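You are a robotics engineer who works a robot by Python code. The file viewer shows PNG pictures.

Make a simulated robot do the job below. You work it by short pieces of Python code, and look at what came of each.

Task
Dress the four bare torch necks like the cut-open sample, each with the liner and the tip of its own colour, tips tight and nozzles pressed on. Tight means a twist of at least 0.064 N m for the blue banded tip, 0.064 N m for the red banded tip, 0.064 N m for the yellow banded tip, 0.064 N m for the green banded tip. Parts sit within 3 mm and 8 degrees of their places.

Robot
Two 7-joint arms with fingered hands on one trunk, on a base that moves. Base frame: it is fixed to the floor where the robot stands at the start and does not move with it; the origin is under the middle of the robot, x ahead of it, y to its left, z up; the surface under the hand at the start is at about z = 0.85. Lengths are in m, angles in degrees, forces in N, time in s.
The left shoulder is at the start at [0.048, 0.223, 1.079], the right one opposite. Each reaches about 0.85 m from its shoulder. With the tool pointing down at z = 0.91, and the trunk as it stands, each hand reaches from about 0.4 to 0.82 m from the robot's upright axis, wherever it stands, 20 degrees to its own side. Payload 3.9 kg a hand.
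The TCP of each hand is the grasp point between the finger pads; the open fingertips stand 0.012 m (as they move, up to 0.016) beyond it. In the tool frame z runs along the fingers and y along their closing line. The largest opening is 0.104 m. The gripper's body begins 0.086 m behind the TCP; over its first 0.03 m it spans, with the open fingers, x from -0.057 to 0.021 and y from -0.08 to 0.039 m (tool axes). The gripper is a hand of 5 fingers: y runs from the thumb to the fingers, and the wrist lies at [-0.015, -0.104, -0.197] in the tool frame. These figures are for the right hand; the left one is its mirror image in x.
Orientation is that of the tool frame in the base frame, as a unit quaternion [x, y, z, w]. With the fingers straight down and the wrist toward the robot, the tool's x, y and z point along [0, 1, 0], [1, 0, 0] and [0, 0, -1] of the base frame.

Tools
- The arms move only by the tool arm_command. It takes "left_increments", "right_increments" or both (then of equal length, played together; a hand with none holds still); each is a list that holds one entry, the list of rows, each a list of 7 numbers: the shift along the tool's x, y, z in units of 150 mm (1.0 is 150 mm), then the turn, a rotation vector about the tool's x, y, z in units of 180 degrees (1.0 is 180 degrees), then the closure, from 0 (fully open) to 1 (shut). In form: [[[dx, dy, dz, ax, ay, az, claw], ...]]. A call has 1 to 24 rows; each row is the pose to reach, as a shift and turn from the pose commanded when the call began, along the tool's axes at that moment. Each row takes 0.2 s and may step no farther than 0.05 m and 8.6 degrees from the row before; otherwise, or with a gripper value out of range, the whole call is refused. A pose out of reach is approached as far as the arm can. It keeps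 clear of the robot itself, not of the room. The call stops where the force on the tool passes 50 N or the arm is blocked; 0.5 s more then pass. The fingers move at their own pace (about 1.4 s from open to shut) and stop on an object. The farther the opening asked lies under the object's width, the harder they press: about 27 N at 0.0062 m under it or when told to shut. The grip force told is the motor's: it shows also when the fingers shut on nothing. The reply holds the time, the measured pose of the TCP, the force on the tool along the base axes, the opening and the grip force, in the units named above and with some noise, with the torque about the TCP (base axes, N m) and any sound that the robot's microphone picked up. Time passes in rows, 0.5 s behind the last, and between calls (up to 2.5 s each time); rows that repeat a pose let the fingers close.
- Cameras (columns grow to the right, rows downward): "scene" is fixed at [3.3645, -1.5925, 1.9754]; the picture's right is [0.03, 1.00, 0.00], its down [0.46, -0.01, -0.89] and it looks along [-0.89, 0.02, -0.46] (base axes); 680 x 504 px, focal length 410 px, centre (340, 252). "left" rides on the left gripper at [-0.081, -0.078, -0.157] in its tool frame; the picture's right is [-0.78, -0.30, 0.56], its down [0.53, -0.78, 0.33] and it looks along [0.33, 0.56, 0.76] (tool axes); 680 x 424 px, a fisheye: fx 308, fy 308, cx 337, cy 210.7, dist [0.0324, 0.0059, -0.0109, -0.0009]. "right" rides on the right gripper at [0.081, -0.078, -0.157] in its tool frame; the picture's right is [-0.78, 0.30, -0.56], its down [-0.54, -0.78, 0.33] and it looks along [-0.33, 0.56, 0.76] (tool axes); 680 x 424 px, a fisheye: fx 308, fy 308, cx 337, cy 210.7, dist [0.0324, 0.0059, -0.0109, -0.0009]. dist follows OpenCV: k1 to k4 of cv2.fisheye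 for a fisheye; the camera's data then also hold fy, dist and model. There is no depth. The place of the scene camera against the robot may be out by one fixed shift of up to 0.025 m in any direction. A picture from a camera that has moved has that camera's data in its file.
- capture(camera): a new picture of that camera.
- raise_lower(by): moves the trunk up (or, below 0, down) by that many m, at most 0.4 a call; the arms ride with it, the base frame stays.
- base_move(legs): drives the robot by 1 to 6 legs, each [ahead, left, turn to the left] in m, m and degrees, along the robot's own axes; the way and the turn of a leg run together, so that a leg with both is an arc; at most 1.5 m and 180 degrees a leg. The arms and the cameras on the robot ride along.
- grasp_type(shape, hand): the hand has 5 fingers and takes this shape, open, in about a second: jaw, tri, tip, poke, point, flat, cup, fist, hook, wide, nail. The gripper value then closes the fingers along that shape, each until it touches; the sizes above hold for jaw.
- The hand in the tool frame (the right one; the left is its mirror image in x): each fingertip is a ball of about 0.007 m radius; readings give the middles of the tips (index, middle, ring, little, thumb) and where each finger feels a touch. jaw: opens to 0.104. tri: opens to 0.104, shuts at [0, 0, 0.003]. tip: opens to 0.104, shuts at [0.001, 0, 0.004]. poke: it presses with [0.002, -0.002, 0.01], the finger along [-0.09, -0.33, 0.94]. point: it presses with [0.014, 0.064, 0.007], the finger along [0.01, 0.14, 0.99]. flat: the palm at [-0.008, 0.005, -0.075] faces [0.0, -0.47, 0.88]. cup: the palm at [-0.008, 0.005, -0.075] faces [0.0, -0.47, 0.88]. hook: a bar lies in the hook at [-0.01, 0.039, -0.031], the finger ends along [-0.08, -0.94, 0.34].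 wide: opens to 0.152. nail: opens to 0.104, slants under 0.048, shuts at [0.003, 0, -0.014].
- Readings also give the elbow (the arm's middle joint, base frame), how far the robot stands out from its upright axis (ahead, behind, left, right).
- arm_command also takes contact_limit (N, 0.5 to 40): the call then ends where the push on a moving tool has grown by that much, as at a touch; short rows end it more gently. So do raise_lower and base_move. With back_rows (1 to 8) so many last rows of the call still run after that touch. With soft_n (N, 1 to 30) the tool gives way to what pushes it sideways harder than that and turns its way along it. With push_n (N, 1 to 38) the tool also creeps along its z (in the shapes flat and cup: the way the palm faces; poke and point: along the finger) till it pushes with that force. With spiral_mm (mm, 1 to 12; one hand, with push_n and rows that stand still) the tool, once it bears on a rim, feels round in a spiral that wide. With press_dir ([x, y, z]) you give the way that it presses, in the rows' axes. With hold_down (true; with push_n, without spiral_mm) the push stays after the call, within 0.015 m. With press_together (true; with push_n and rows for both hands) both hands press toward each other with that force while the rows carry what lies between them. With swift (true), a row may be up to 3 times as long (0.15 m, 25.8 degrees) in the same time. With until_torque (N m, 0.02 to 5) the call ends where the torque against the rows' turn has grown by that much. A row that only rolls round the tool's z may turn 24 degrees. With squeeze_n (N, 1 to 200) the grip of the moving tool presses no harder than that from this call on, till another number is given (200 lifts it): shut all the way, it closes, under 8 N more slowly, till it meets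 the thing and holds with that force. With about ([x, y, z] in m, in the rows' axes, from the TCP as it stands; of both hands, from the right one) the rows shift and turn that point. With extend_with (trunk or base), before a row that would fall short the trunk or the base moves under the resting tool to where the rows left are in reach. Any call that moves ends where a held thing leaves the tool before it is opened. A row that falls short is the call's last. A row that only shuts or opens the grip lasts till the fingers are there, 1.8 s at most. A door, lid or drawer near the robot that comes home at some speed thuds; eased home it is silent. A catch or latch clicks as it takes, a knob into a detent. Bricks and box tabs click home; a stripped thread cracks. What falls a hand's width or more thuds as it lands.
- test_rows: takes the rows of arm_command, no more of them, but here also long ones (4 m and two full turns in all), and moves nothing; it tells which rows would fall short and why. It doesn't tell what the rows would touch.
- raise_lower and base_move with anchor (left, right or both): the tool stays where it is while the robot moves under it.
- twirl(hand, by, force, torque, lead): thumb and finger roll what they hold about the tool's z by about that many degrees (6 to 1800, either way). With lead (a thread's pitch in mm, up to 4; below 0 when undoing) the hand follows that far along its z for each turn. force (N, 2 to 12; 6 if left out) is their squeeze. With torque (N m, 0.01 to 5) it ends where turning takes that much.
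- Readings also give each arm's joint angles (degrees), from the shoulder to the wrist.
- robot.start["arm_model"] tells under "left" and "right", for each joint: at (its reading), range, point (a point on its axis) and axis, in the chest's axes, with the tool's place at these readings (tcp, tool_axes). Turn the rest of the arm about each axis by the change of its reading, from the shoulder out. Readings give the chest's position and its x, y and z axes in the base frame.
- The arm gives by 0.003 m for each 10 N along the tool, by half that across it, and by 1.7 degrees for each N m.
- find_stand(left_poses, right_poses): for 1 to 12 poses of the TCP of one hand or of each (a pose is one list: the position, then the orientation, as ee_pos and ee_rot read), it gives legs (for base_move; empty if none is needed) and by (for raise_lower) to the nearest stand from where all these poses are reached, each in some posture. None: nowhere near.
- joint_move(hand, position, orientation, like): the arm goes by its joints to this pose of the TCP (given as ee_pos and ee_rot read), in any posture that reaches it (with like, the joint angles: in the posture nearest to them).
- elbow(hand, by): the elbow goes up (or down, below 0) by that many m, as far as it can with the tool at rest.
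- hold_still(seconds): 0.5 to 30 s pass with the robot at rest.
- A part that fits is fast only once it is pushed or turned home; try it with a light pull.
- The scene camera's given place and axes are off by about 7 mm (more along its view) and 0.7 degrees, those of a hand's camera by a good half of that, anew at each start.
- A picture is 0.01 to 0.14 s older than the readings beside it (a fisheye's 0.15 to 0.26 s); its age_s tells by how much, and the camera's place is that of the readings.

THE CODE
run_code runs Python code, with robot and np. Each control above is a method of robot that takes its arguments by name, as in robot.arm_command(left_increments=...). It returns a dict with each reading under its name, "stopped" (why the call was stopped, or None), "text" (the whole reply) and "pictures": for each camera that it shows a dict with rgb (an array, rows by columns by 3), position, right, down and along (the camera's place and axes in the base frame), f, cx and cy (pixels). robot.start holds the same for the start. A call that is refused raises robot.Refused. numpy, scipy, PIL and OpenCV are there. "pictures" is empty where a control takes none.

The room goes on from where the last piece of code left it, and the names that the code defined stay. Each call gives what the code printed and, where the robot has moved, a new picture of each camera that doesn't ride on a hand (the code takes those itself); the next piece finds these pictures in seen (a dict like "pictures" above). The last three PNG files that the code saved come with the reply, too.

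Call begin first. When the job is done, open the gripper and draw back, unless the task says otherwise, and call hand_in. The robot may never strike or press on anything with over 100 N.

Request:
begin()

```text
The code runs in /workdir/runs/start0.
time: 0.0
left_ee_pos: [0.5448, 0.1362, 1.1608]
left_ee_rot: [0.707, 0.707, -0.001, 0.0]
left_ft_force: [0.1, 0.4, 0.4]
left_wrist_torque: [0.0, -0.02, 0.0]
left_width: 0.1038
left_finger_force: 0.1
left_shape: jaw
left_fingertips: [[-0.0063, 0.0578, 0.0037], [0.0102, 0.0577, 0.0036], [0.0287, 0.06, 0.0], [0.043, 0.0574, -0.0189], [0.0004, -0.059, 0.0024]]
left_joint angles: [106.8, 23.7, -47.9, 86.4, 59.9, -115.2, 46.3]
left_elbow: [0.3447, 0.3385, 1.1407]
right_ee_pos: [0.3899, -0.3199, 1.1272]
right_ee_rot: [0.708, 0.706, 0.001, -0.002]
right_ft_force: [0.0, 1.0, -0.1]
right_wrist_torque: [0.02, 0.0, 0.0]
right_width: 0.1033
right_finger_force: 0.0
right_shape: jaw
right_fingertips: [[0.0065, 0.0588, 0.0031], [-0.0103, 0.0587, 0.0043], [-0.0274, 0.0589, -0.0003], [-0.0432, 0.0566, -0.0186], [-0.0002, -0.0591, 0.0023]]
right_joint angles: [99.6, 65.1, -36.2, 118.0, 87.0, -115.2, 45.5]
right_elbow: [0.1942, -0.5131, 1.0993]
trunk travel left (down, up): [-0.2, 0.191]
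robot x, y, heading: [-0.0, 0.0014, -0.1]
stands out: [0.621, 0.415, 0.42, 0.595]
chest position: [0.0102, -0.0006, 1.0831]
chest axes: [[0.9911, 0.0001, -0.1329], [0.0, 1.0, 0.001], [0.1329, -0.001, 0.9911]]
at 0 s; pictures: scene
```

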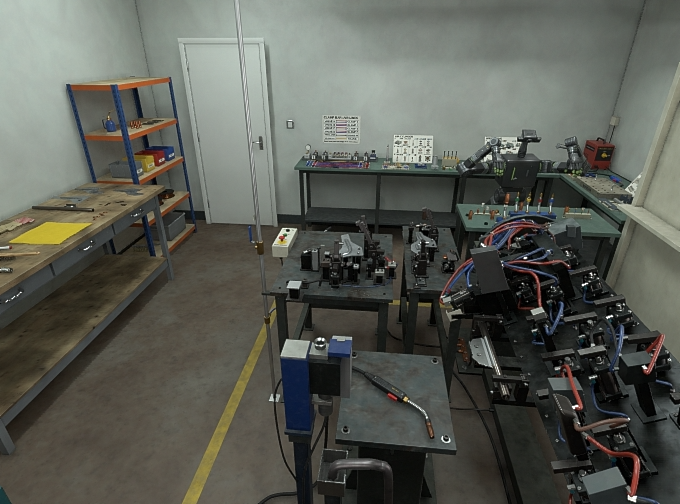

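```python
from PIL import Image
import cv2
print(robot.start.keys())
print(robot.start["arm_model"])
def save(p,name,scale=1,crop=None):
    im=Image.fromarray(p['rgb'] if isinstance(p,dict) else p)
    if crop: im=im.crop(crop)
    if scale!=1: im=im.resize((int(im.width*scale),int(im.height*scale)),Image.LANCZOS)
    im.save(name)
r=robot.capture(camera='left'); print(r.keys()); print(r['text'])
L=r['pictures']['left']
print({k:v for k,v in L.items() if k!='rgb'})
R=robot.capture(camera='right')['pictures']['right']
save(L,'l.png',2);save(R,'r.png',2)
save(robot.start['pictures']['scene'],'s.png',6,(440,120,640,260))
```

```text
dict_keys(['stopped', 'text', 'time', 'left_ee_pos', 'left_ee_rot', 'left_ft_force', 'left_wrist_torque', 'left_width', 'left_finger_force', 'left_shape', 'left_fingertips', 'left_joint angles', 'left_elbow', 'right_ee_pos', 'right_ee_rot', 'right_ft_force', 'right_wrist_torque', 'right_width', 'right_finger_force', 'right_shape', 'right_fingertips', 'right_joint angles', 'right_elbow', 'trunk travel left (down, up)', 'robot x, y, heading', 'stands out', 'chest position', 'chest axes', 'pictures', 'arm_model'])
{'left': {'at': [106.83, 23.74, -47.95, 86.39, 59.93, -115.25, 46.27], 'range': [[-66.0, 170.0], [-23.0, 147.0], [-147.0, 147.0], [2.0, 144.0], [-164.0, 164.0], [-115.0, 115.0], [-172.0, 172.0]], 'point': [[0.0382, 0.1547, 0.0003], [0.0382, 0.2242, 0.0002], [0.1243, 0.2637, 0.0264], [0.327, 0.3425, 0.102], [0.3584, 0.2883, 0.1783], [0.3884, 0.1542, 0.3313], [0.4271, 0.1541, 0.2921]], 'axis': [[-0.0001, -1.0, 0.001], [-0.2911, 0.001, 0.9567], [-0.8758, -0.4027, -0.2661], [0.474, -0.6139, -0.6312], [-0.1459, 0.6523, -0.7438], [-0.514, -0.6924, -0.5064], [-0.7023, 0.0008, 0.7119]], 'slides': [False, False, False, False, False, False, False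], 'tcp': [0.5181, 0.1389, 0.1496], 'tool_axes': [[-0.0005, 1.0, -0.0016], [0.9912, 0.0007, 0.1325], [0.1325, -0.0015, -0.9912]]}, 'right': {'at': [99.58, 65.08, -36.22, 117.96, 86.98, -115.21, 45.52], 'range': [[-66.0, 170.0], [-23.0, 147.0], [-147.0, 147.0], [2.0, 144.0], [-164.0, 164.0], [-115.0, 115.0], [-172.0, 172.0]], 'point': [[0.0382, -0.1524, 0.0006], [0.0382, -0.2219, 0.0007], [0.079, -0.3111, 0.0077], [0.182, -0.514, 0.0419], [0.2078, -0.4652, 0.1238], [0.2391, -0.3324, 0.2777], [0.2777, -0.3325, 0.2386]], 'axis': [[-0.0001, -1.0, 0.001], [0.168, -0.001, -0.9858], [0.4152, -0.9069, 0.0717], [-0.8206, -0.3393, 0.4598], [0.1522, 0.6458, 0.7482], [0.5069, -0.7009, 0.5018], [0.7028, -0.0011, -0.7114]], 'slides': [False, False, False, False, False, False, False], 'tcp': [0.3689, -0.3177, 0.0961], 'tool_axes': [[0.001, 1.0, -0.0006], [0.9911, -0.0009, 0.1332], [0.1332, -0.0007, -0.9911]]}}
dict_keys(['stopped', 'text', 'taken', 'pictures'])
taken
{'position': array([0.4676, 0.0548, 1.3188]), 'right': array([-0.2969, -0.7759, -0.5566]), 'down': array([-0.7785,  0.5342, -0.3295]), 'along': array([ 0.553 ,  0.3355, -0.7627]), 'f': 308.0, 'cx': 337.0, 'cy': 210.7, 'fy': 308.0, 'dist': array([ 0.0324,  0.0059, -0.0109, -0.0009]), 'model': 'fisheye', 'age_s': 0.216}
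at 0 s; pictures: l.png, r.png, s.png
```

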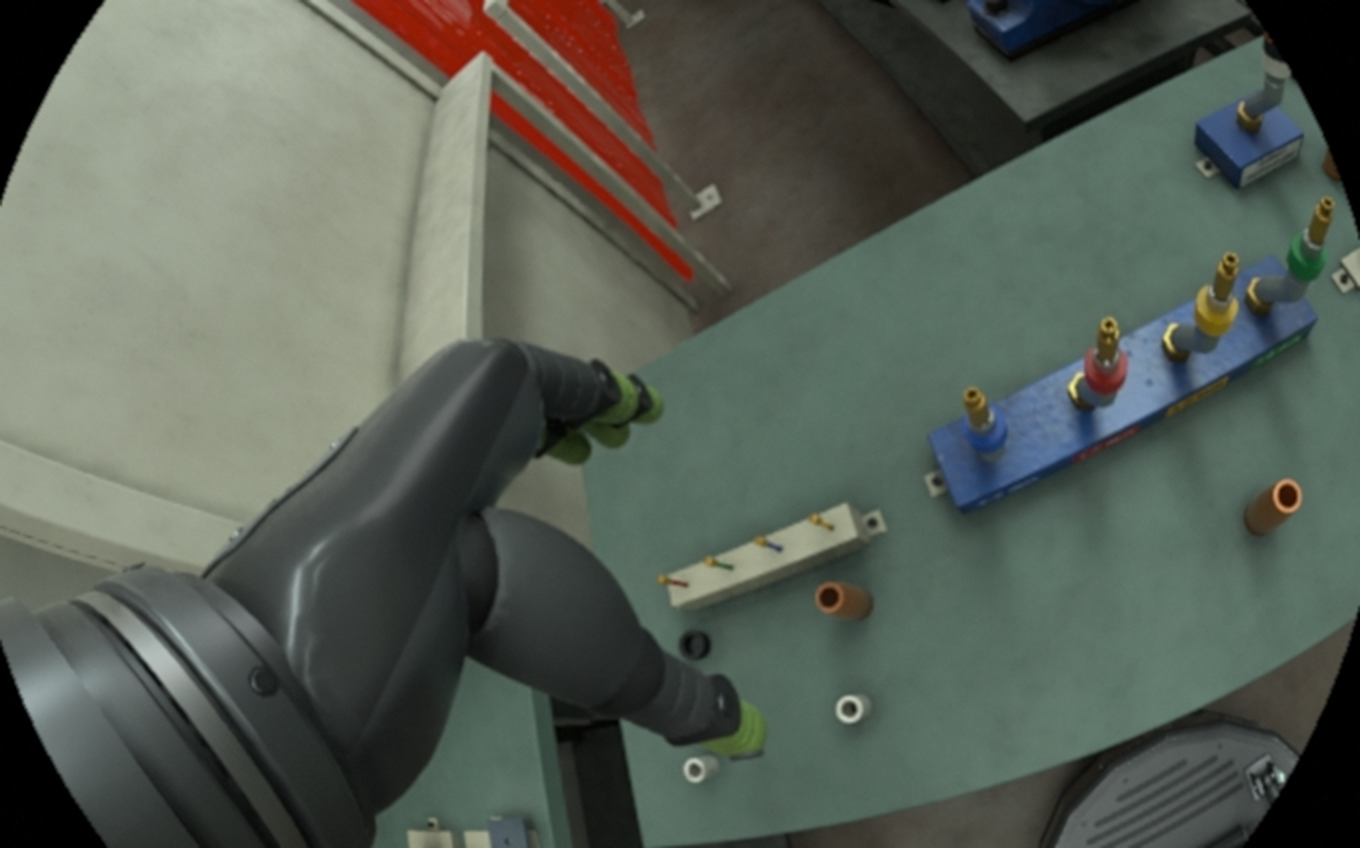

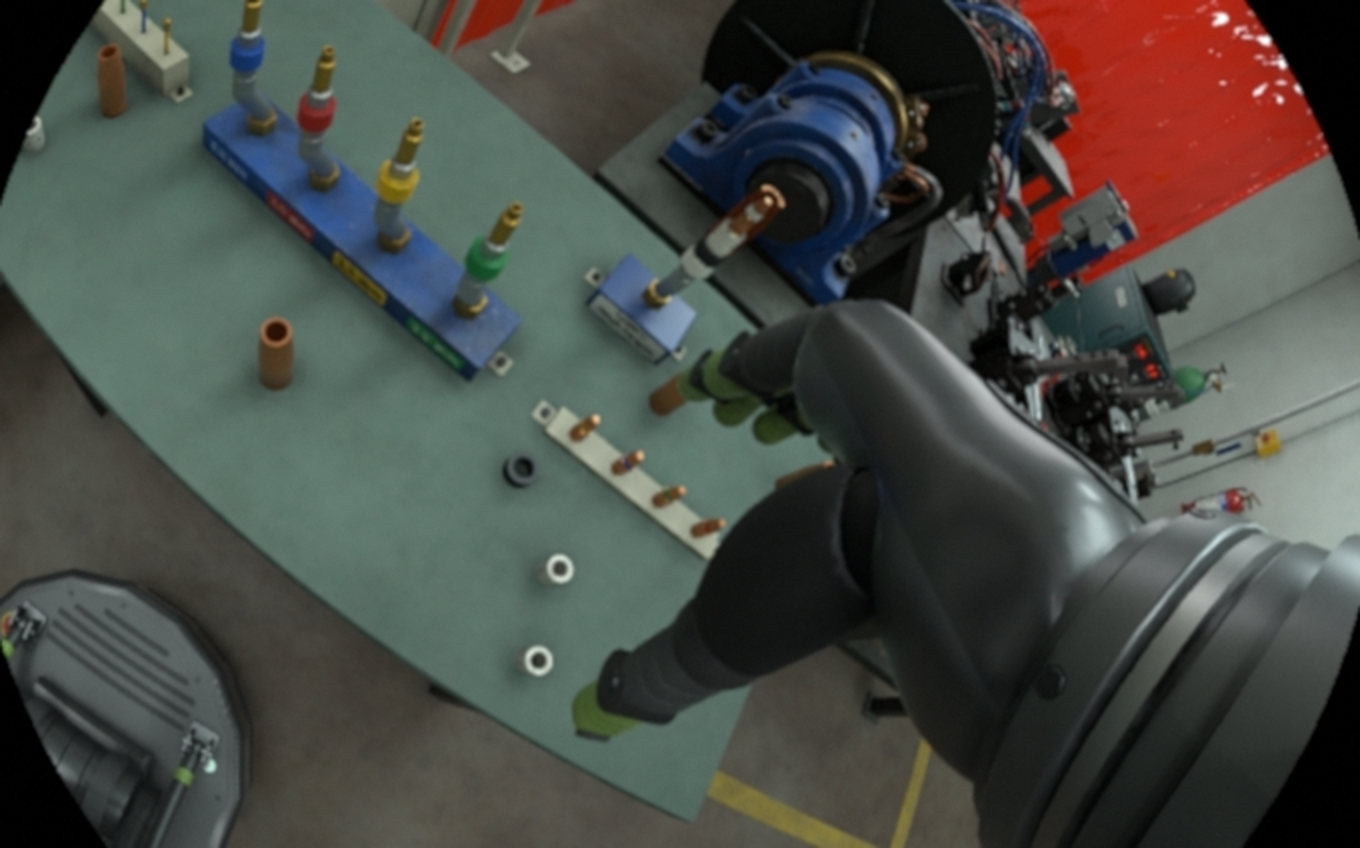

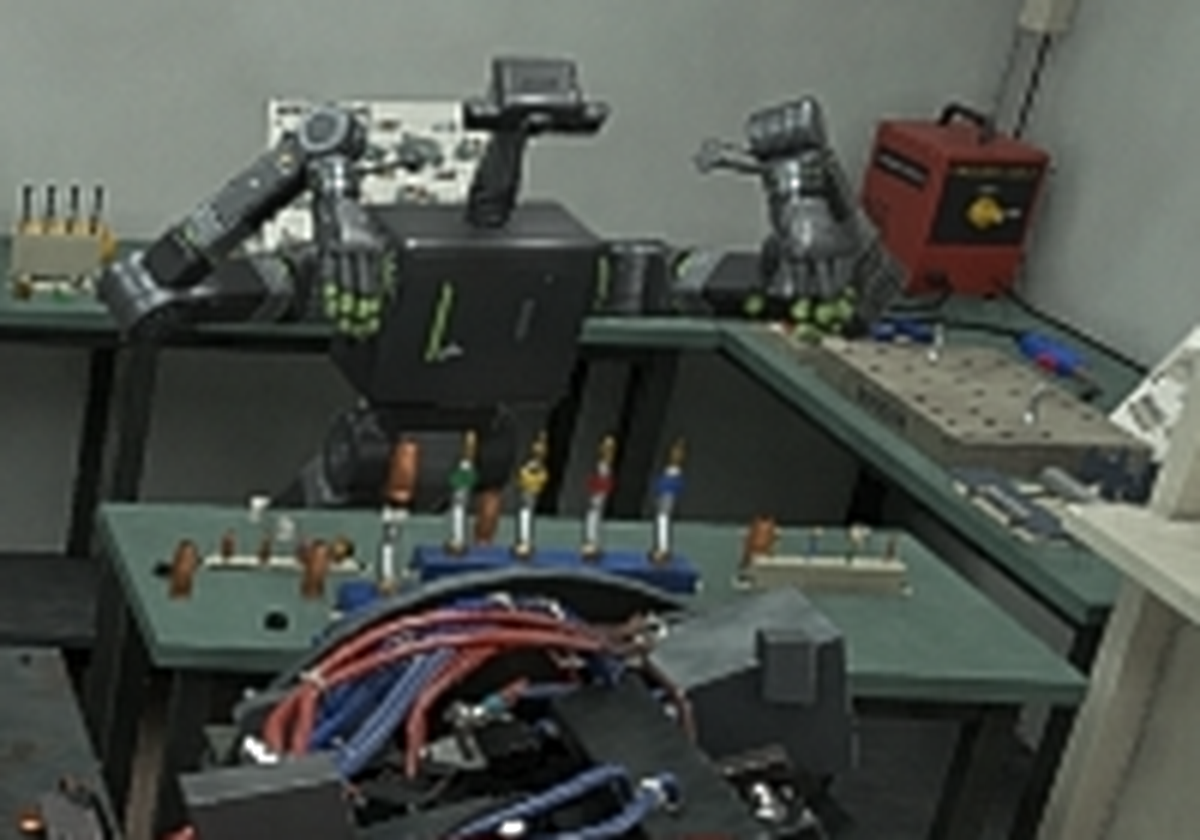

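```python
from scipy.spatial.transform import Rotation as Rot
from PIL import ImageDraw
np.set_printoptions(precision=4,suppress=True,linewidth=160)
def proj(p,X):
    X=np.asarray(X,float); d=X-p['position']
    x=d@p['right'];y=d@p['down'];z=d@p['along']
    if p.get('model')=='fisheye':
        r=np.hypot(x,y)+1e-12; th=np.arctan2(r,z); k=p['dist']
        td=th*(1+k[0]*th**2+k[1]*th**4+k[2]*th**6+k[3]*th**8)
        return np.stack([p['cx']+p['f']*td*x/r,p['cy']+p['fy']*td*y/r],-1)
    return np.stack([p['cx']+p['f']*x/z,p['cy']+p['f']*y/z],-1)
def ray(p,uv):
    a=(uv[0]-p['cx'])/p['f'];b=(uv[1]-p['cy'])/p['f']
    if p.get('model')=='fisheye':
        td=np.hypot(a,b)+1e-12;th=td;k=p['dist']
        for i in range(20): th=td/(1+k[0]*th**2+k[1]*th**4+k[2]*th**6+k[3]*th**8)
        v=np.sin(th)*a/td*p['right']+np.sin(th)*b/td*p['down']+np.cos(th)*p['along']
    else: v=a*p['right']+b*p['down']+p['along']
    return v/np.linalg.norm(v)
def onz(p,uv,z):
    v=ray(p,uv);return p['position']+v*(z-p['position'][2])/v[2]
def tri(obs):
    A=np.zeros((3,3));b=np.zeros(3)
    for p,uv in obs:
        v=ray(p,uv);M=np.eye(3)-np.outer(v,v);A+=M;b+=M@p['position']
    X=np.linalg.solve(A,b)
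    return X,[np.round(proj(p,X)-np.array(uv),1) for p,uv in obs]
def topview(p,z,xr,yr,res=0.001):
    xs=np.arange(xr[1],xr[0],-res);ys=np.arange(yr[1],yr[0],-res)
    Y,X=np.meshgrid(ys,xs);P=np.stack([X,Y,np.full_like(X,z)],-1)
    uv=proj(p,P).astype(np.float32)
    im=cv2.remap(p['rgb'],uv[...,0],uv[...,1],cv2.INTER_CUBIC)
    im=Image.fromarray(im);d=ImageDraw.Draw(im)
    for x in np.arange(np.ceil(xr[0]*20)/20,xr[1],0.05):
        v=(xr[1]-x)/res;d.line([(0,v),(8,v)],fill='yellow');d.text((10,v-5),'%.2f'%x,fill='yellow')
    for y in np.arange(np.ceil(yr[0]*20)/20,yr[1],0.05):
        u=(yr[1]-y)/res;d.line([(u,0),(u,8)],fill='yellow');d.text((u-10,10),'%.2f'%y,fill='yellow')
    return im
def look(p,X,half=0.05,size=600,up=(0,0,1)):
    # virtual pinhole toward X, upright
    X=np.asarray(X,float);a=X-p['position'];D=np.linalg.norm(a);a/=D
    r=np.cross(a,up);r/=np.linalg.norm(r);dn=np.cross(a,r)
    f=size/2/(half/D)
    u,v=np.meshgrid(np.arange(size)-size/2,np.arange(size)-size/2)
    P=p['position']+a+u[...,None]/f*r+v[...,None]/f*dn
    uv=proj(p,P).astype(np.float32)
    im=cv2.remap(p['rgb'],uv[...,0],uv[...,1],cv2.INTER_CUBIC)
    return dict(rgb=im,position=p['position'],right=r,down=dn,along=a,f=f,cx=size/2,cy=size/2)
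topview(L,0.85,(0.25,0.85),(-0.6,0.6)).save('l.png')
topview(R,0.85,(0.25,0.85),(-0.6,0.6)).save('r.png')
obs={'blue':((974,397),(253,0)),'red':((1108,325),(327,50)),'yel':((1230,261),(417,122)),'grn':((1326,204),(516,206)),'noz':((1287,494),(276,328)),'noz2':((829,597),(109,50))}
for k,(a,b) in obs.items(): print(k,tri([(L,np.array(a)/2),(R,np.array(b)/2)]))
S=onz(R,(740/2,225/2),0.98);print(S)
save(look(R,S,0.07,800),'s.png')
```

```text
blue (array([0.5965, 0.0259, 1.0111]), [array([-0.1, -1.6]), array([-1.2,  0.5])])
red (array([ 0.5845, -0.0529,  1.0195]), [array([-0.2, -2. ]), array([-1.5,  0.7])])
yel (array([ 0.5732, -0.1324,  1.0206]), [array([-0.3, -3.1]), array([-2.4,  1.2])])
grn (array([ 0.5625, -0.2113,  1.0211]), [array([-0.3, -2.9]), array([-2.4,  1.3])])
noz (array([ 0.4655, -0.1233,  0.9131]), [array([-0.1, -2.5]), array([-2.1,  1.1])])
noz2 (array([0.5695, 0.1715, 0.9086]), [array([ 0.1, -2.5]), array([-1.9,  0.6])])
[ 0.7467 -0.3633  0.98  ]
at 0 s; pictures: l.png, r.png, s.png
```

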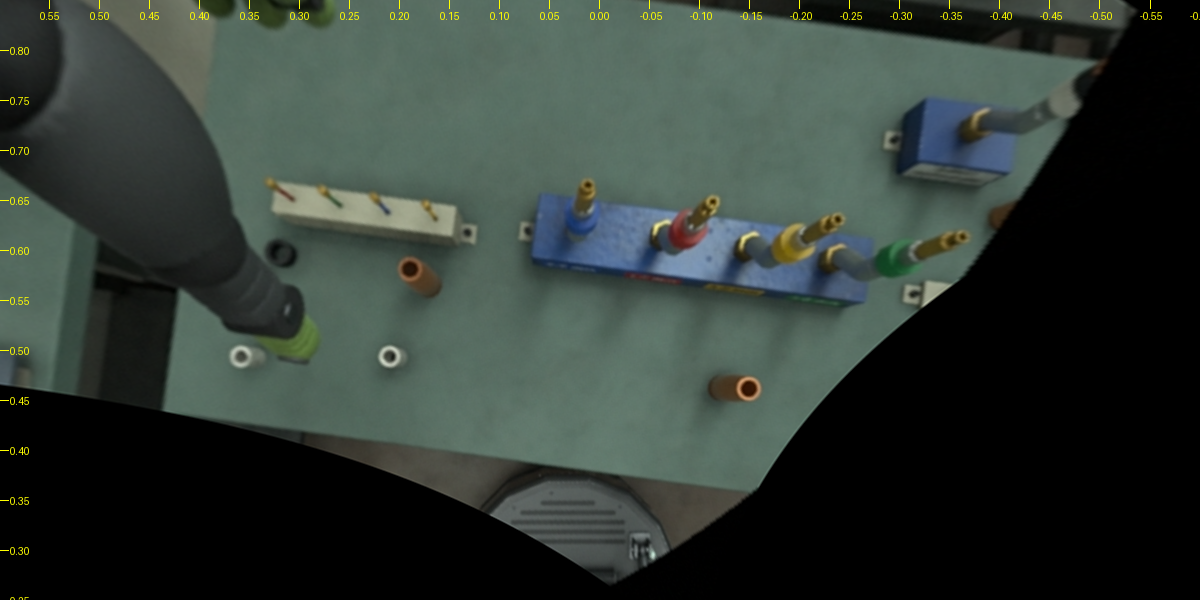

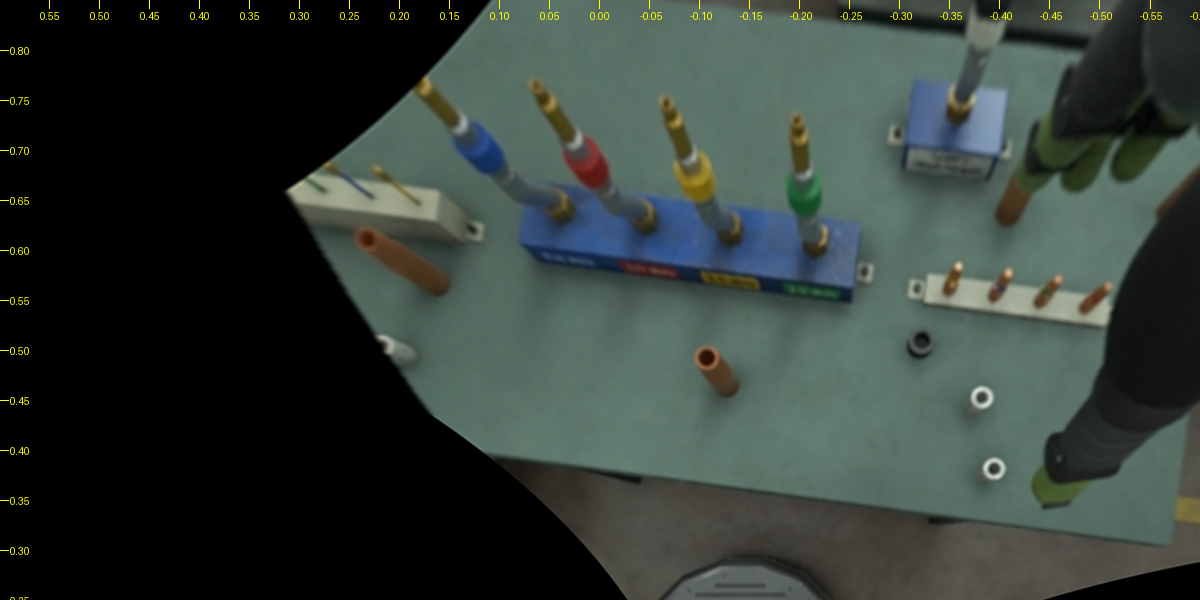

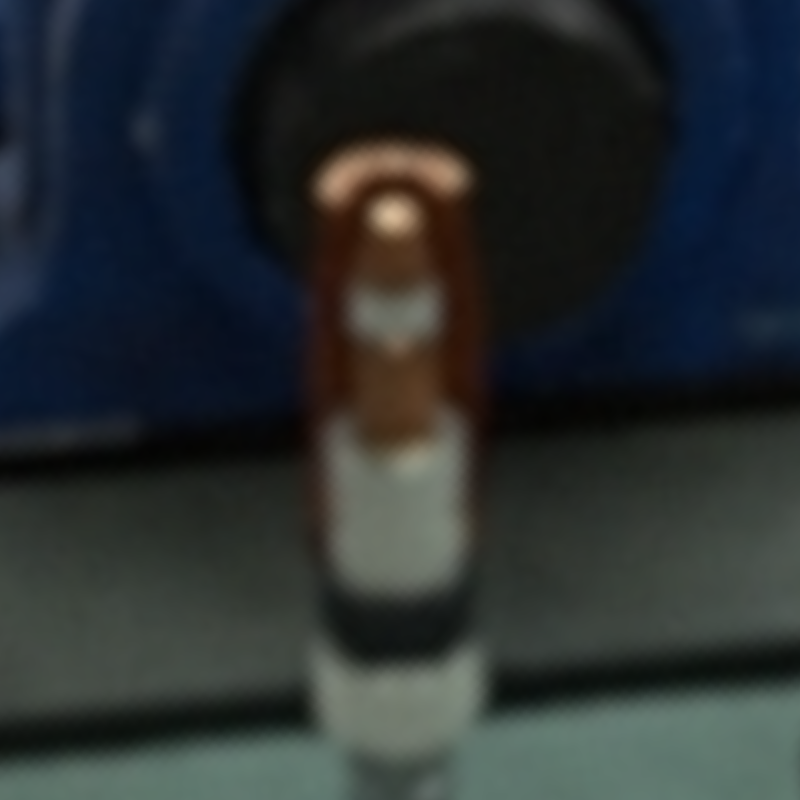

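```python
import pickle,time
ST=dict(robot.start); CL={'left':0.0,'right':0.0}
def upd(r):
    for k,v in r.items():
        if k not in('pictures',): ST[k]=v
    return r
def pose(h): return np.array(ST[h+'_ee_pos'],float),Rot.from_quat(ST[h+'_ee_rot'])
DOWN=Rot.from_matrix(np.array([[0,1,0],[1,0,0],[0,0,-1.]]).T)
def ori(yaw=0,pitch=0,roll=0):
    # yaw about base z; pitch>0: fingers swing forward; roll about base x
    return Rot.from_euler('z',yaw,degrees=True)*Rot.from_euler('x',roll,degrees=True)*Rot.from_euler('y',-pitch,degrees=True)*DOWN
def brief(h):
    p,R_=pose(h)
    print(h,'t',ST['time'],'p',p,'F',ST[h+'_ft_force'],'T',ST[h+'_wrist_torque'],'w',ST[h+'_width'],'g',ST[h+'_finger_force'],'stop',ST['stopped'])
def mkrows(h,P,Rt,step=0.03,astep=7,claw=None,base=None):
    p,R_=base if base else pose(h)
    d=R_.inv().apply(np.array(P)-p); rv=(R_.inv()*Rt).as_rotvec()
    n=int(max(1,np.ceil(np.linalg.norm(d)/step),np.ceil(np.degrees(np.linalg.norm(rv))/astep)))
    c=CL[h] if claw is None else claw
    return [[*map(float,d*i/n/0.15),*map(float,rv*i/n/np.pi),float(c)] for i in range(1,n+1)]
def cmd(h,rows,**kw):
    r=robot.arm_command(**{h+'_increments':[rows]},**kw);CL[h]=rows[-1][6];return upd(r)
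def go(h,P,Rt=None,step=0.03,astep=7,claw=None,**kw):
    if Rt is None: Rt=pose(h)[1]
    while True:
        rows=mkrows(h,P,Rt,step,astep,claw)
        r=cmd(h,rows[:24],**kw)
        if len(rows)<=24 or r['stopped']: return r
def test(h,P,Rt):
    rows=mkrows(h,P,Rt,0.05,10)
    return robot.test_rows(**{h+'_increments':[rows[:24]]})['text']
PICS=[]
def cap(h):
    p=robot.capture(camera=h)['pictures'][h]; p['hand']=h;p['tcp']=pose(h);p['id']=len(PICS);PICS.append(p);return p
L['hand']='left';L['tcp']=pose('left');L['id']=0;R['hand']='right';R['tcp']=pose('right');R['id']=1;PICS+= [L,R]
print(test('right',(0.55,-0.45,1.14),ori(0,0)))
r=go('right',(0.55,-0.50,1.14),ori(0,0));print(r['text']);print(r['pictures'].keys())
p=cap('right');save(p,'r.png',2)
topview(p,0.85,(0.25,0.85),(-0.7,0.2),0.00075).save('l.png')
```

```text
every row is in reach
right fingertips at the last pose, as now bent (base frame): [[0.607, -0.443, 1.139], [0.608, -0.46, 1.138], [0.608, -0.477, 1.143], [0.606, -0.491, 1.162], [0.49, -0.449, 1.14]]
time: 3.2
left_ee_pos: [0.5449, 0.1362, 1.1608]
left_ee_rot: [0.707, 0.707, -0.001, -0.002]
left_ft_force: [0.5, 0.1, 0.4]
left_wrist_torque: [-0.03, -0.03, 0.01]
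left_width: 0.1038
left_finger_force: 0.1
left_shape: jaw
left_fingertips: [[-0.0063, 0.0578, 0.0037], [0.0102, 0.0577, 0.0036], [0.0287, 0.06, 0.0], [0.043, 0.0574, -0.0189], [0.0004, -0.059, 0.0024]]
left_joint angles: [106.4, 23.9, -48.0, 86.6, 59.9, -115.1, 46.3]
left_elbow: [0.3476, 0.3439, 1.1412]
right_ee_pos: [0.5497, -0.4988, 1.1453]
right_ee_rot: [0.707, 0.708, -0.001, 0.001]
right_ft_force: [0.2, -0.3, -0.1]
right_wrist_torque: [-0.04, 0.02, -0.02]
right_width: 0.1038
right_finger_force: 0.1
right_shape: jaw
right_fingertips: [[0.0065, 0.0588, 0.0031], [-0.0103, 0.0587, 0.0043], [-0.0274, 0.0589, -0.0003], [-0.0432, 0.0566, -0.0186], [-0.0002, -0.0591, 0.0023]]
right_joint angles: [107.9, 57.5, -48.9, 64.0, 69.1, -99.5, -0.5]
right_elbow: [0.2312, -0.4909, 1.1296]
right joints allow a turn about the tool's z of: [120.0, -40.0]
trunk travel left (down, up): [-0.2, 0.191]
robot x, y, heading: [-0.0, 0.0014, -0.1]
stands out: [0.626, 0.413, 0.42, 0.57]
chest position: [0.0093, -0.0007, 1.0841]
chest axes: [[0.9915, 0.0002, -0.1302], [0.0, 1.0, 0.0013], [0.1302, -0.0013, 0.9915]]
dict_keys([])
at 3 s; pictures: scene, r.png, l.png
```

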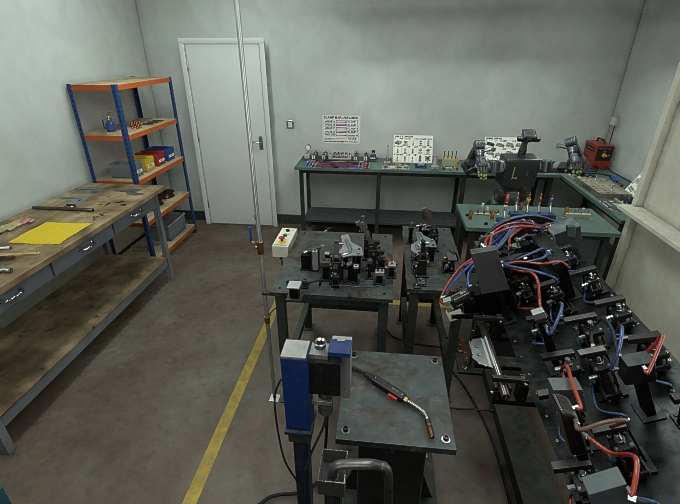

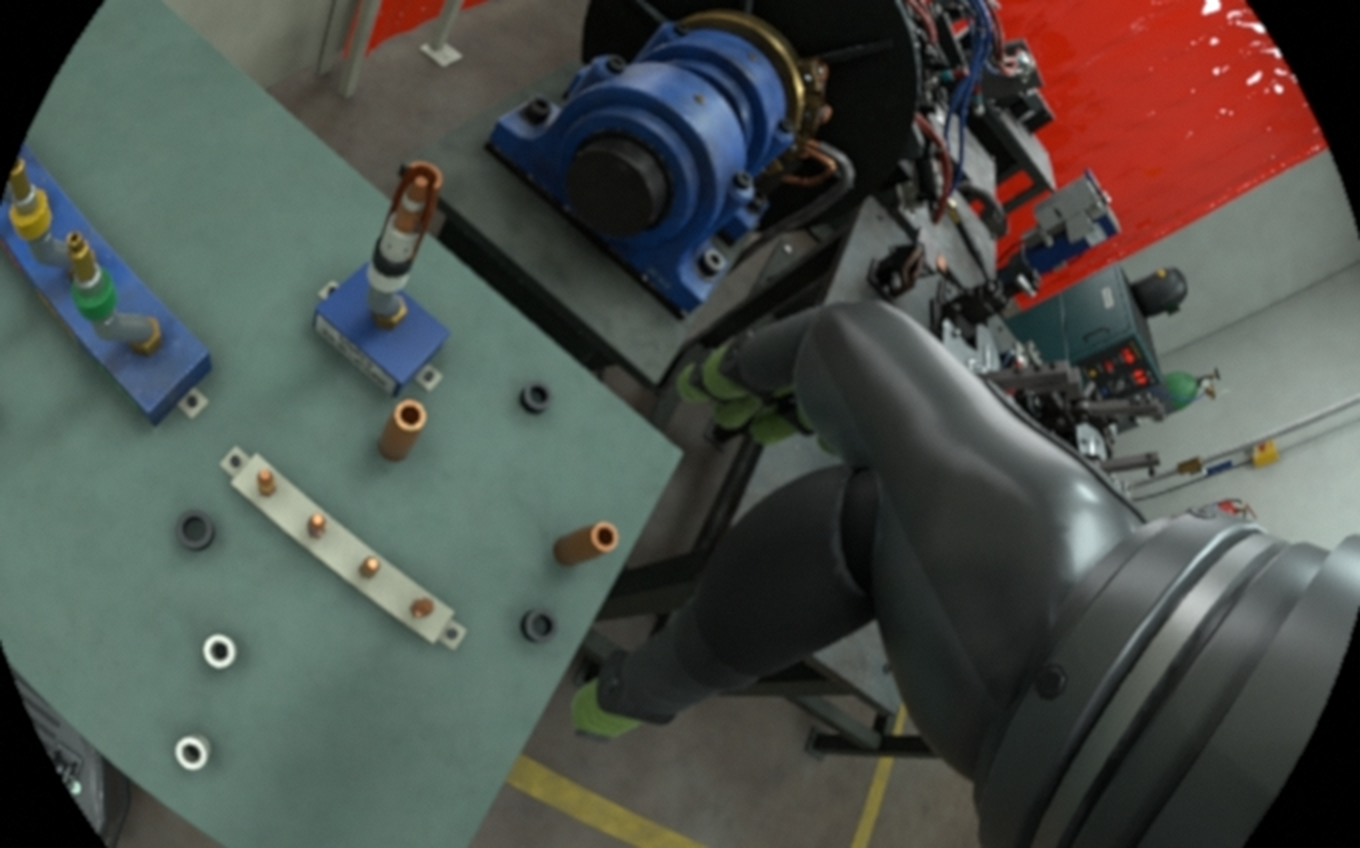

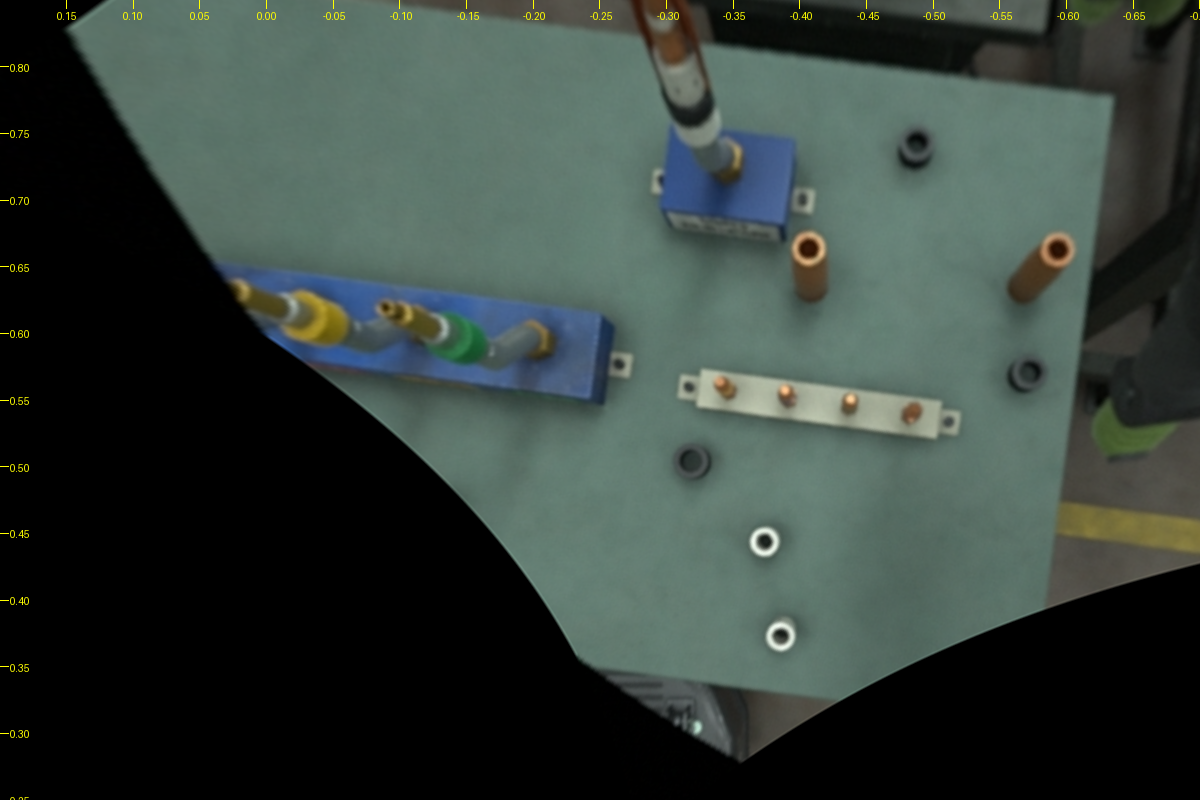

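```python
upd(robot.hold_still(seconds=0.5));brief('right')
print(tri([(R,(770/2,198/2)),(p,(420/2,182/2))]))
print(tri([(R,(657/2,292/2)),(p,(390/2,310/2))]))
print(test('right',(0.70,-0.47,1.08),ori(0,45)))
r=go('right',(0.70,-0.47,1.10),ori(0,45));brief('right')
upd(robot.hold_still(seconds=0.5));brief('right')
p=cap('right');save(p,'r.png',2)
save(look(p,(0.69,-0.345,0.99),0.07,800),'s.png')
```

```text
right t 3.7 p [ 0.5502 -0.499   1.1456] F [-0.2, -0.3, -0.2] T [0.0, 0.0, -0.04] w 0.1038 g 0.0 stop None
(array([ 0.6839, -0.3456,  1.0572]), [array([-0.1,  1.3]), array([ 0. , -1.8])])
(array([ 0.7108, -0.3499,  0.8868]), [array([0.1, 0.7]), array([-0.1, -0.9])])
every row is in reach
right fingertips at the last pose, as now bent (base frame): [[0.742, -0.464, 1.116], [0.744, -0.481, 1.116], [0.741, -0.498, 1.119], [0.726, -0.513, 1.131], [0.659, -0.47, 1.034]]
right t 5.6 p [ 0.699  -0.4695  1.0978] F [0.0, 1.0, 0.2] T [-0.01, 0.0, -0.01] w 0.1038 g 0.0 stop None
right t 6.1 p [ 0.6989 -0.4695  1.0978] F [0.0, -0.3, -0.3] T [-0.05, 0.02, 0.01] w 0.1038 g 0.1 stop None
at 6 s; pictures: scene, r.png, s.png
```

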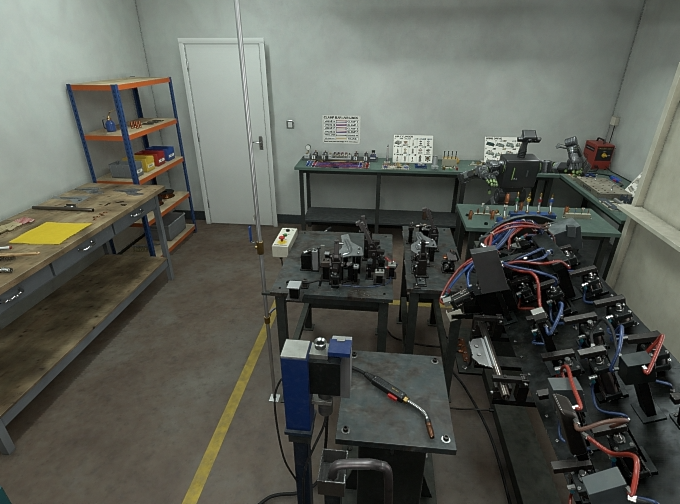

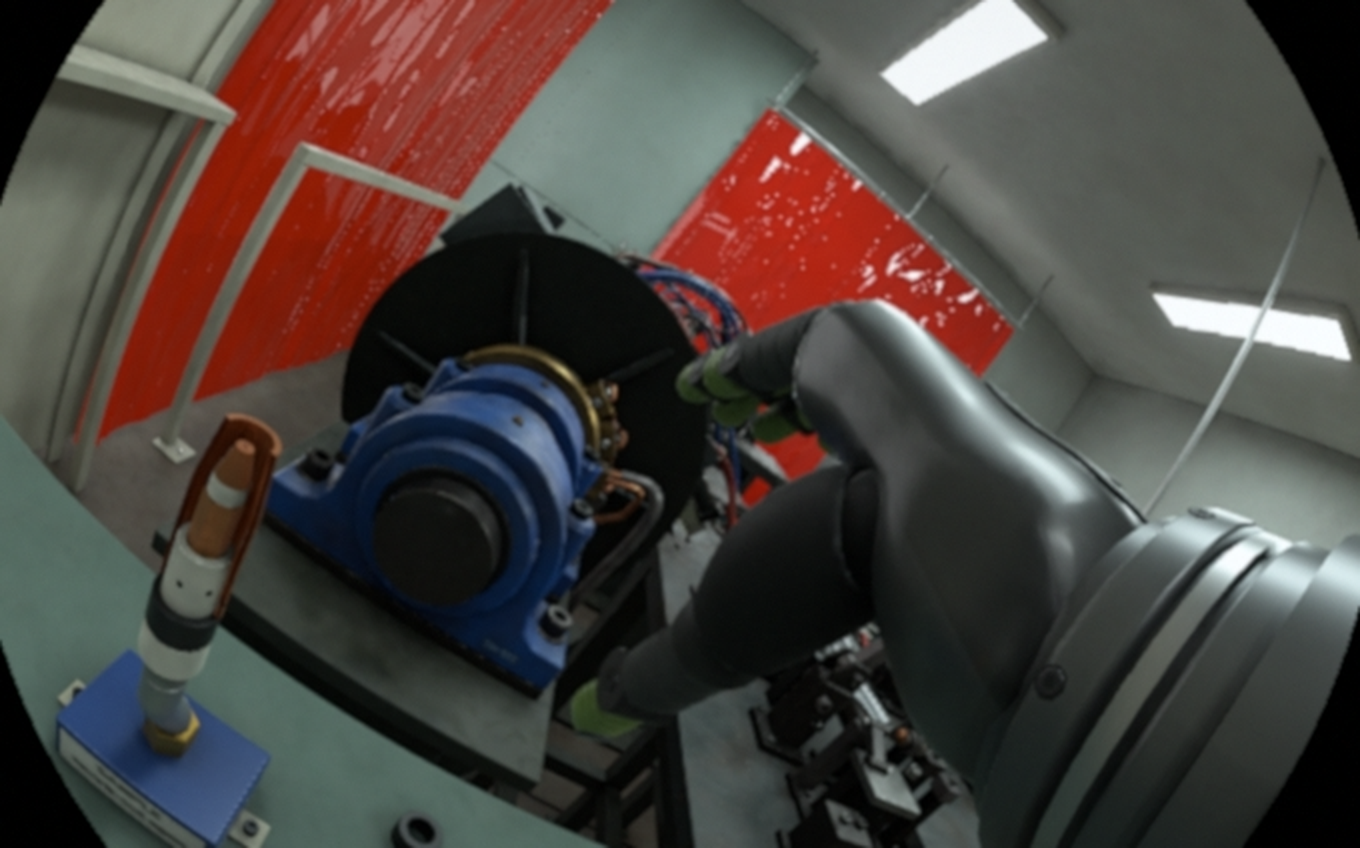

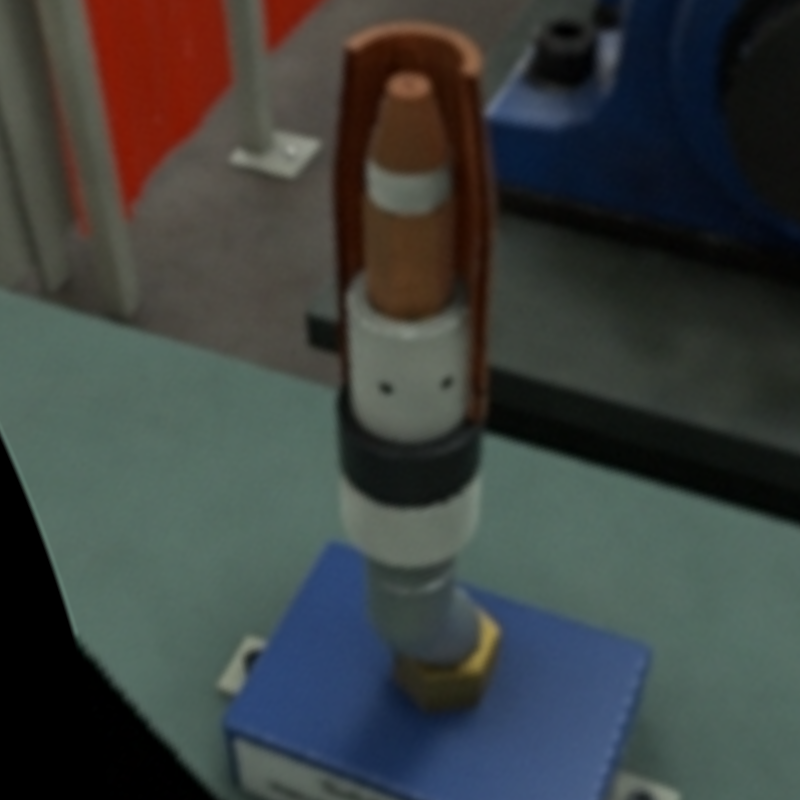

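```python
r=go('right',(0.75,-0.45,1.0),ori(0,40),step=0.02,contact_limit=None) if False else go('right',(0.74,-0.45,1.0),ori(0,40),step=0.02)
upd(robot.hold_still(seconds=0.5));brief('right')
p=cap('right');save(p,'r.png',2);print(p['position'])
vs=look(p,(0.684,-0.3456,1.01),0.06,1000);save(vs,'s.png')
save(look(p,(0.68,-0.3456,0.865),0.06,600),'l.png')
```

```text
right t 8.5 p [ 0.7411 -0.448   0.9996] F [-0.3, -0.9, 0.4] T [-0.03, 0.0, 0.0] w 0.1038 g 0.1 stop None
[ 0.5802 -0.3683  1.0701]
at 8 s; pictures: scene, r.png, s.png, l.png
```

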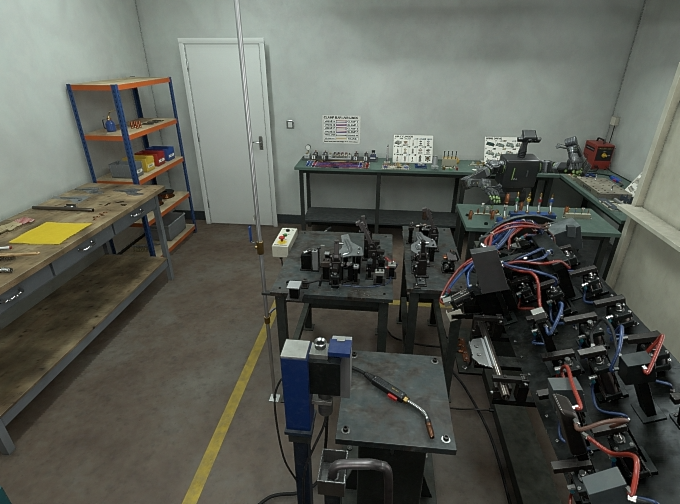

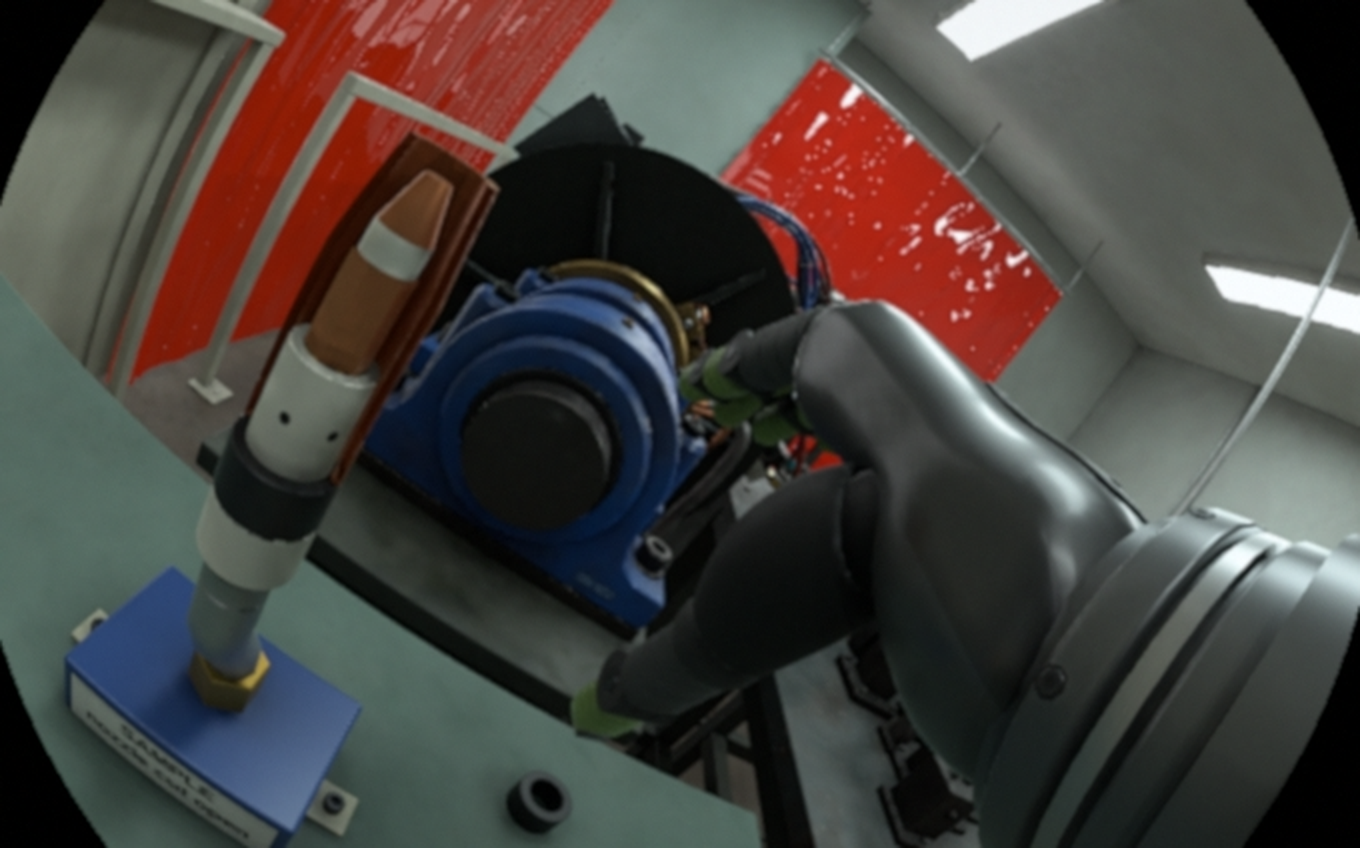

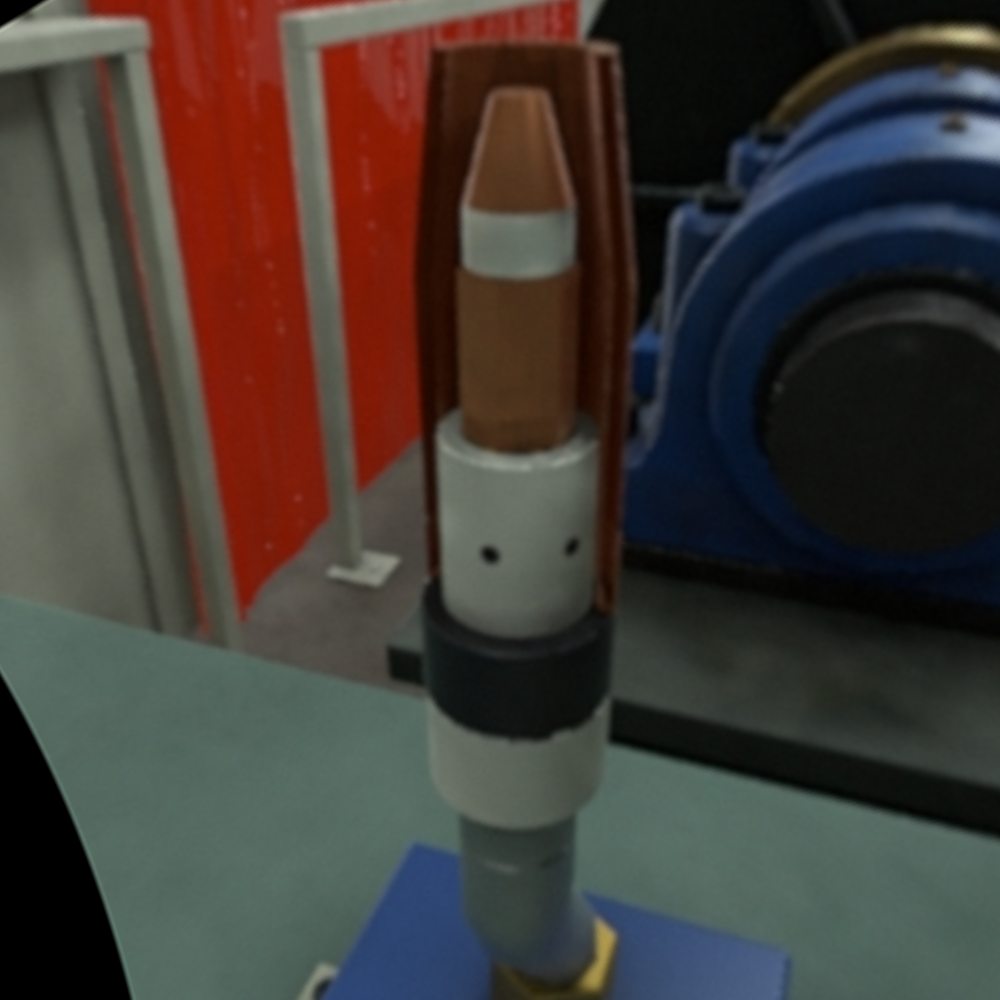

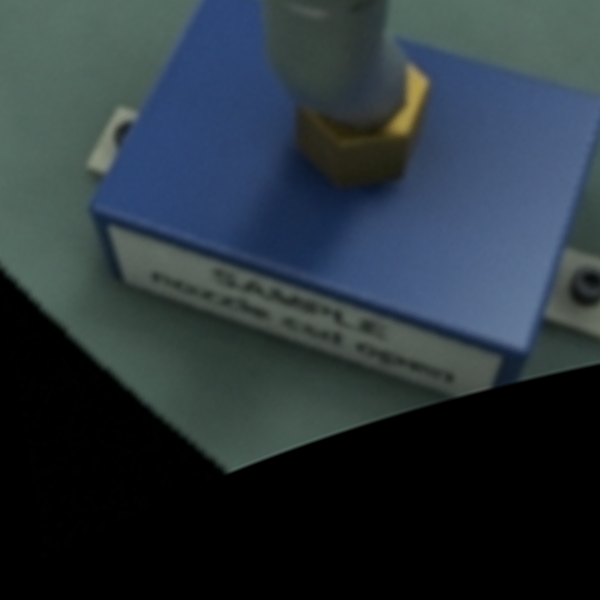

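```python
def side(p,X,zr,hw=0.025,res=0.0001,n=None,ticks=True):
    X=np.array(X,float)
    if n is None: n=X[:2]-p['position'][:2]
    n=np.array([n[0],n[1],0.]);n/=np.linalg.norm(n);r=np.cross(n,[0,0,1.])
    zs=np.arange(zr[1],zr[0],-res);ss=np.arange(-hw,hw,res)
    S,Z=np.meshgrid(ss,zs);P=np.array([X[0],X[1],0])+S[...,None]*r+Z[...,None]*np.array([0,0,1.])
    uv=proj(p,P).astype(np.float32)
    im=Image.fromarray(cv2.remap(p['rgb'],uv[...,0],uv[...,1],cv2.INTER_CUBIC));d=ImageDraw.Draw(im)
    if ticks:
        for z in np.arange(np.ceil(zr[0]*200)/200,zr[1],0.005):
            v=(zr[1]-z)/res;d.line([(0,v),(8,v)],fill='yellow');d.text((10,v-5),'%.3f'%z,fill='yellow')
        for s in np.arange(-np.floor(hw*200)/200,hw,0.005):
            u=(s+hw)/res;d.line([(u,0),(u,12 if abs(s)<1e-6 else 6)],fill='yellow');d.line([(u,im.height-(12 if abs(s)<1e-6 else 6)),(u,im.height)],fill='yellow')
    return im
def hcat(ims,name):
    ims=[Image.fromarray(i['rgb']) if isinstance(i,dict) else (Image.fromarray(i) if isinstance(i,np.ndarray) else i) for i in ims]
    W=sum(i.width for i in ims)+4*(len(ims)-1);H=max(i.height for i in ims);o=Image.new('RGB',(W,H));x=0
    for i in ims:o.paste(i,(x,0));x+=i.width+4
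    o.save(name);return o
hcat([side(q,(0.684,-0.3456),(0.96,1.07)) for q in PICS[2:5]],'s.png')
for q in PICS:
    t,Rq=q['tcp'];print(Rq.inv().apply(q['position']-t),Rq.inv().apply(q['along']),Rq.inv().apply(q['right']))
go('right',(0.68,-0.45,1.08),ori(0,30))
go('right',(0.58,-0.47,1.0),ori(0,20));upd(robot.hold_still(seconds=0.5));brief('right')
p=cap('right');save(p,'r.png',2)
```

```text
[-0.0816 -0.0774 -0.1578] [0.3366 0.5541 0.7614] [-0.7751 -0.2961  0.5581]
[ 0.0828 -0.0779 -0.1568] [-0.3357  0.5558  0.7605] [-0.7743  0.297  -0.5587]
[ 0.0826 -0.0776 -0.1551] [-0.3354  0.5556  0.7608] [-0.7755  0.2956 -0.5578]
[ 0.0821 -0.0781 -0.1567] [-0.3324  0.5541  0.7632] [-0.7759  0.2994 -0.5553]
[ 0.0802 -0.0779 -0.1572] [-0.3343  0.5562  0.7609] [-0.7763  0.2951 -0.557 ]
right t 11.6 p [ 0.5772 -0.4713  0.9994] F [-1.2, -0.7, 0.6] T [-0.05, 0.01, 0.01] w 0.1038 g 0.1 stop None
at 12 s; pictures: scene, s.png, r.png
```

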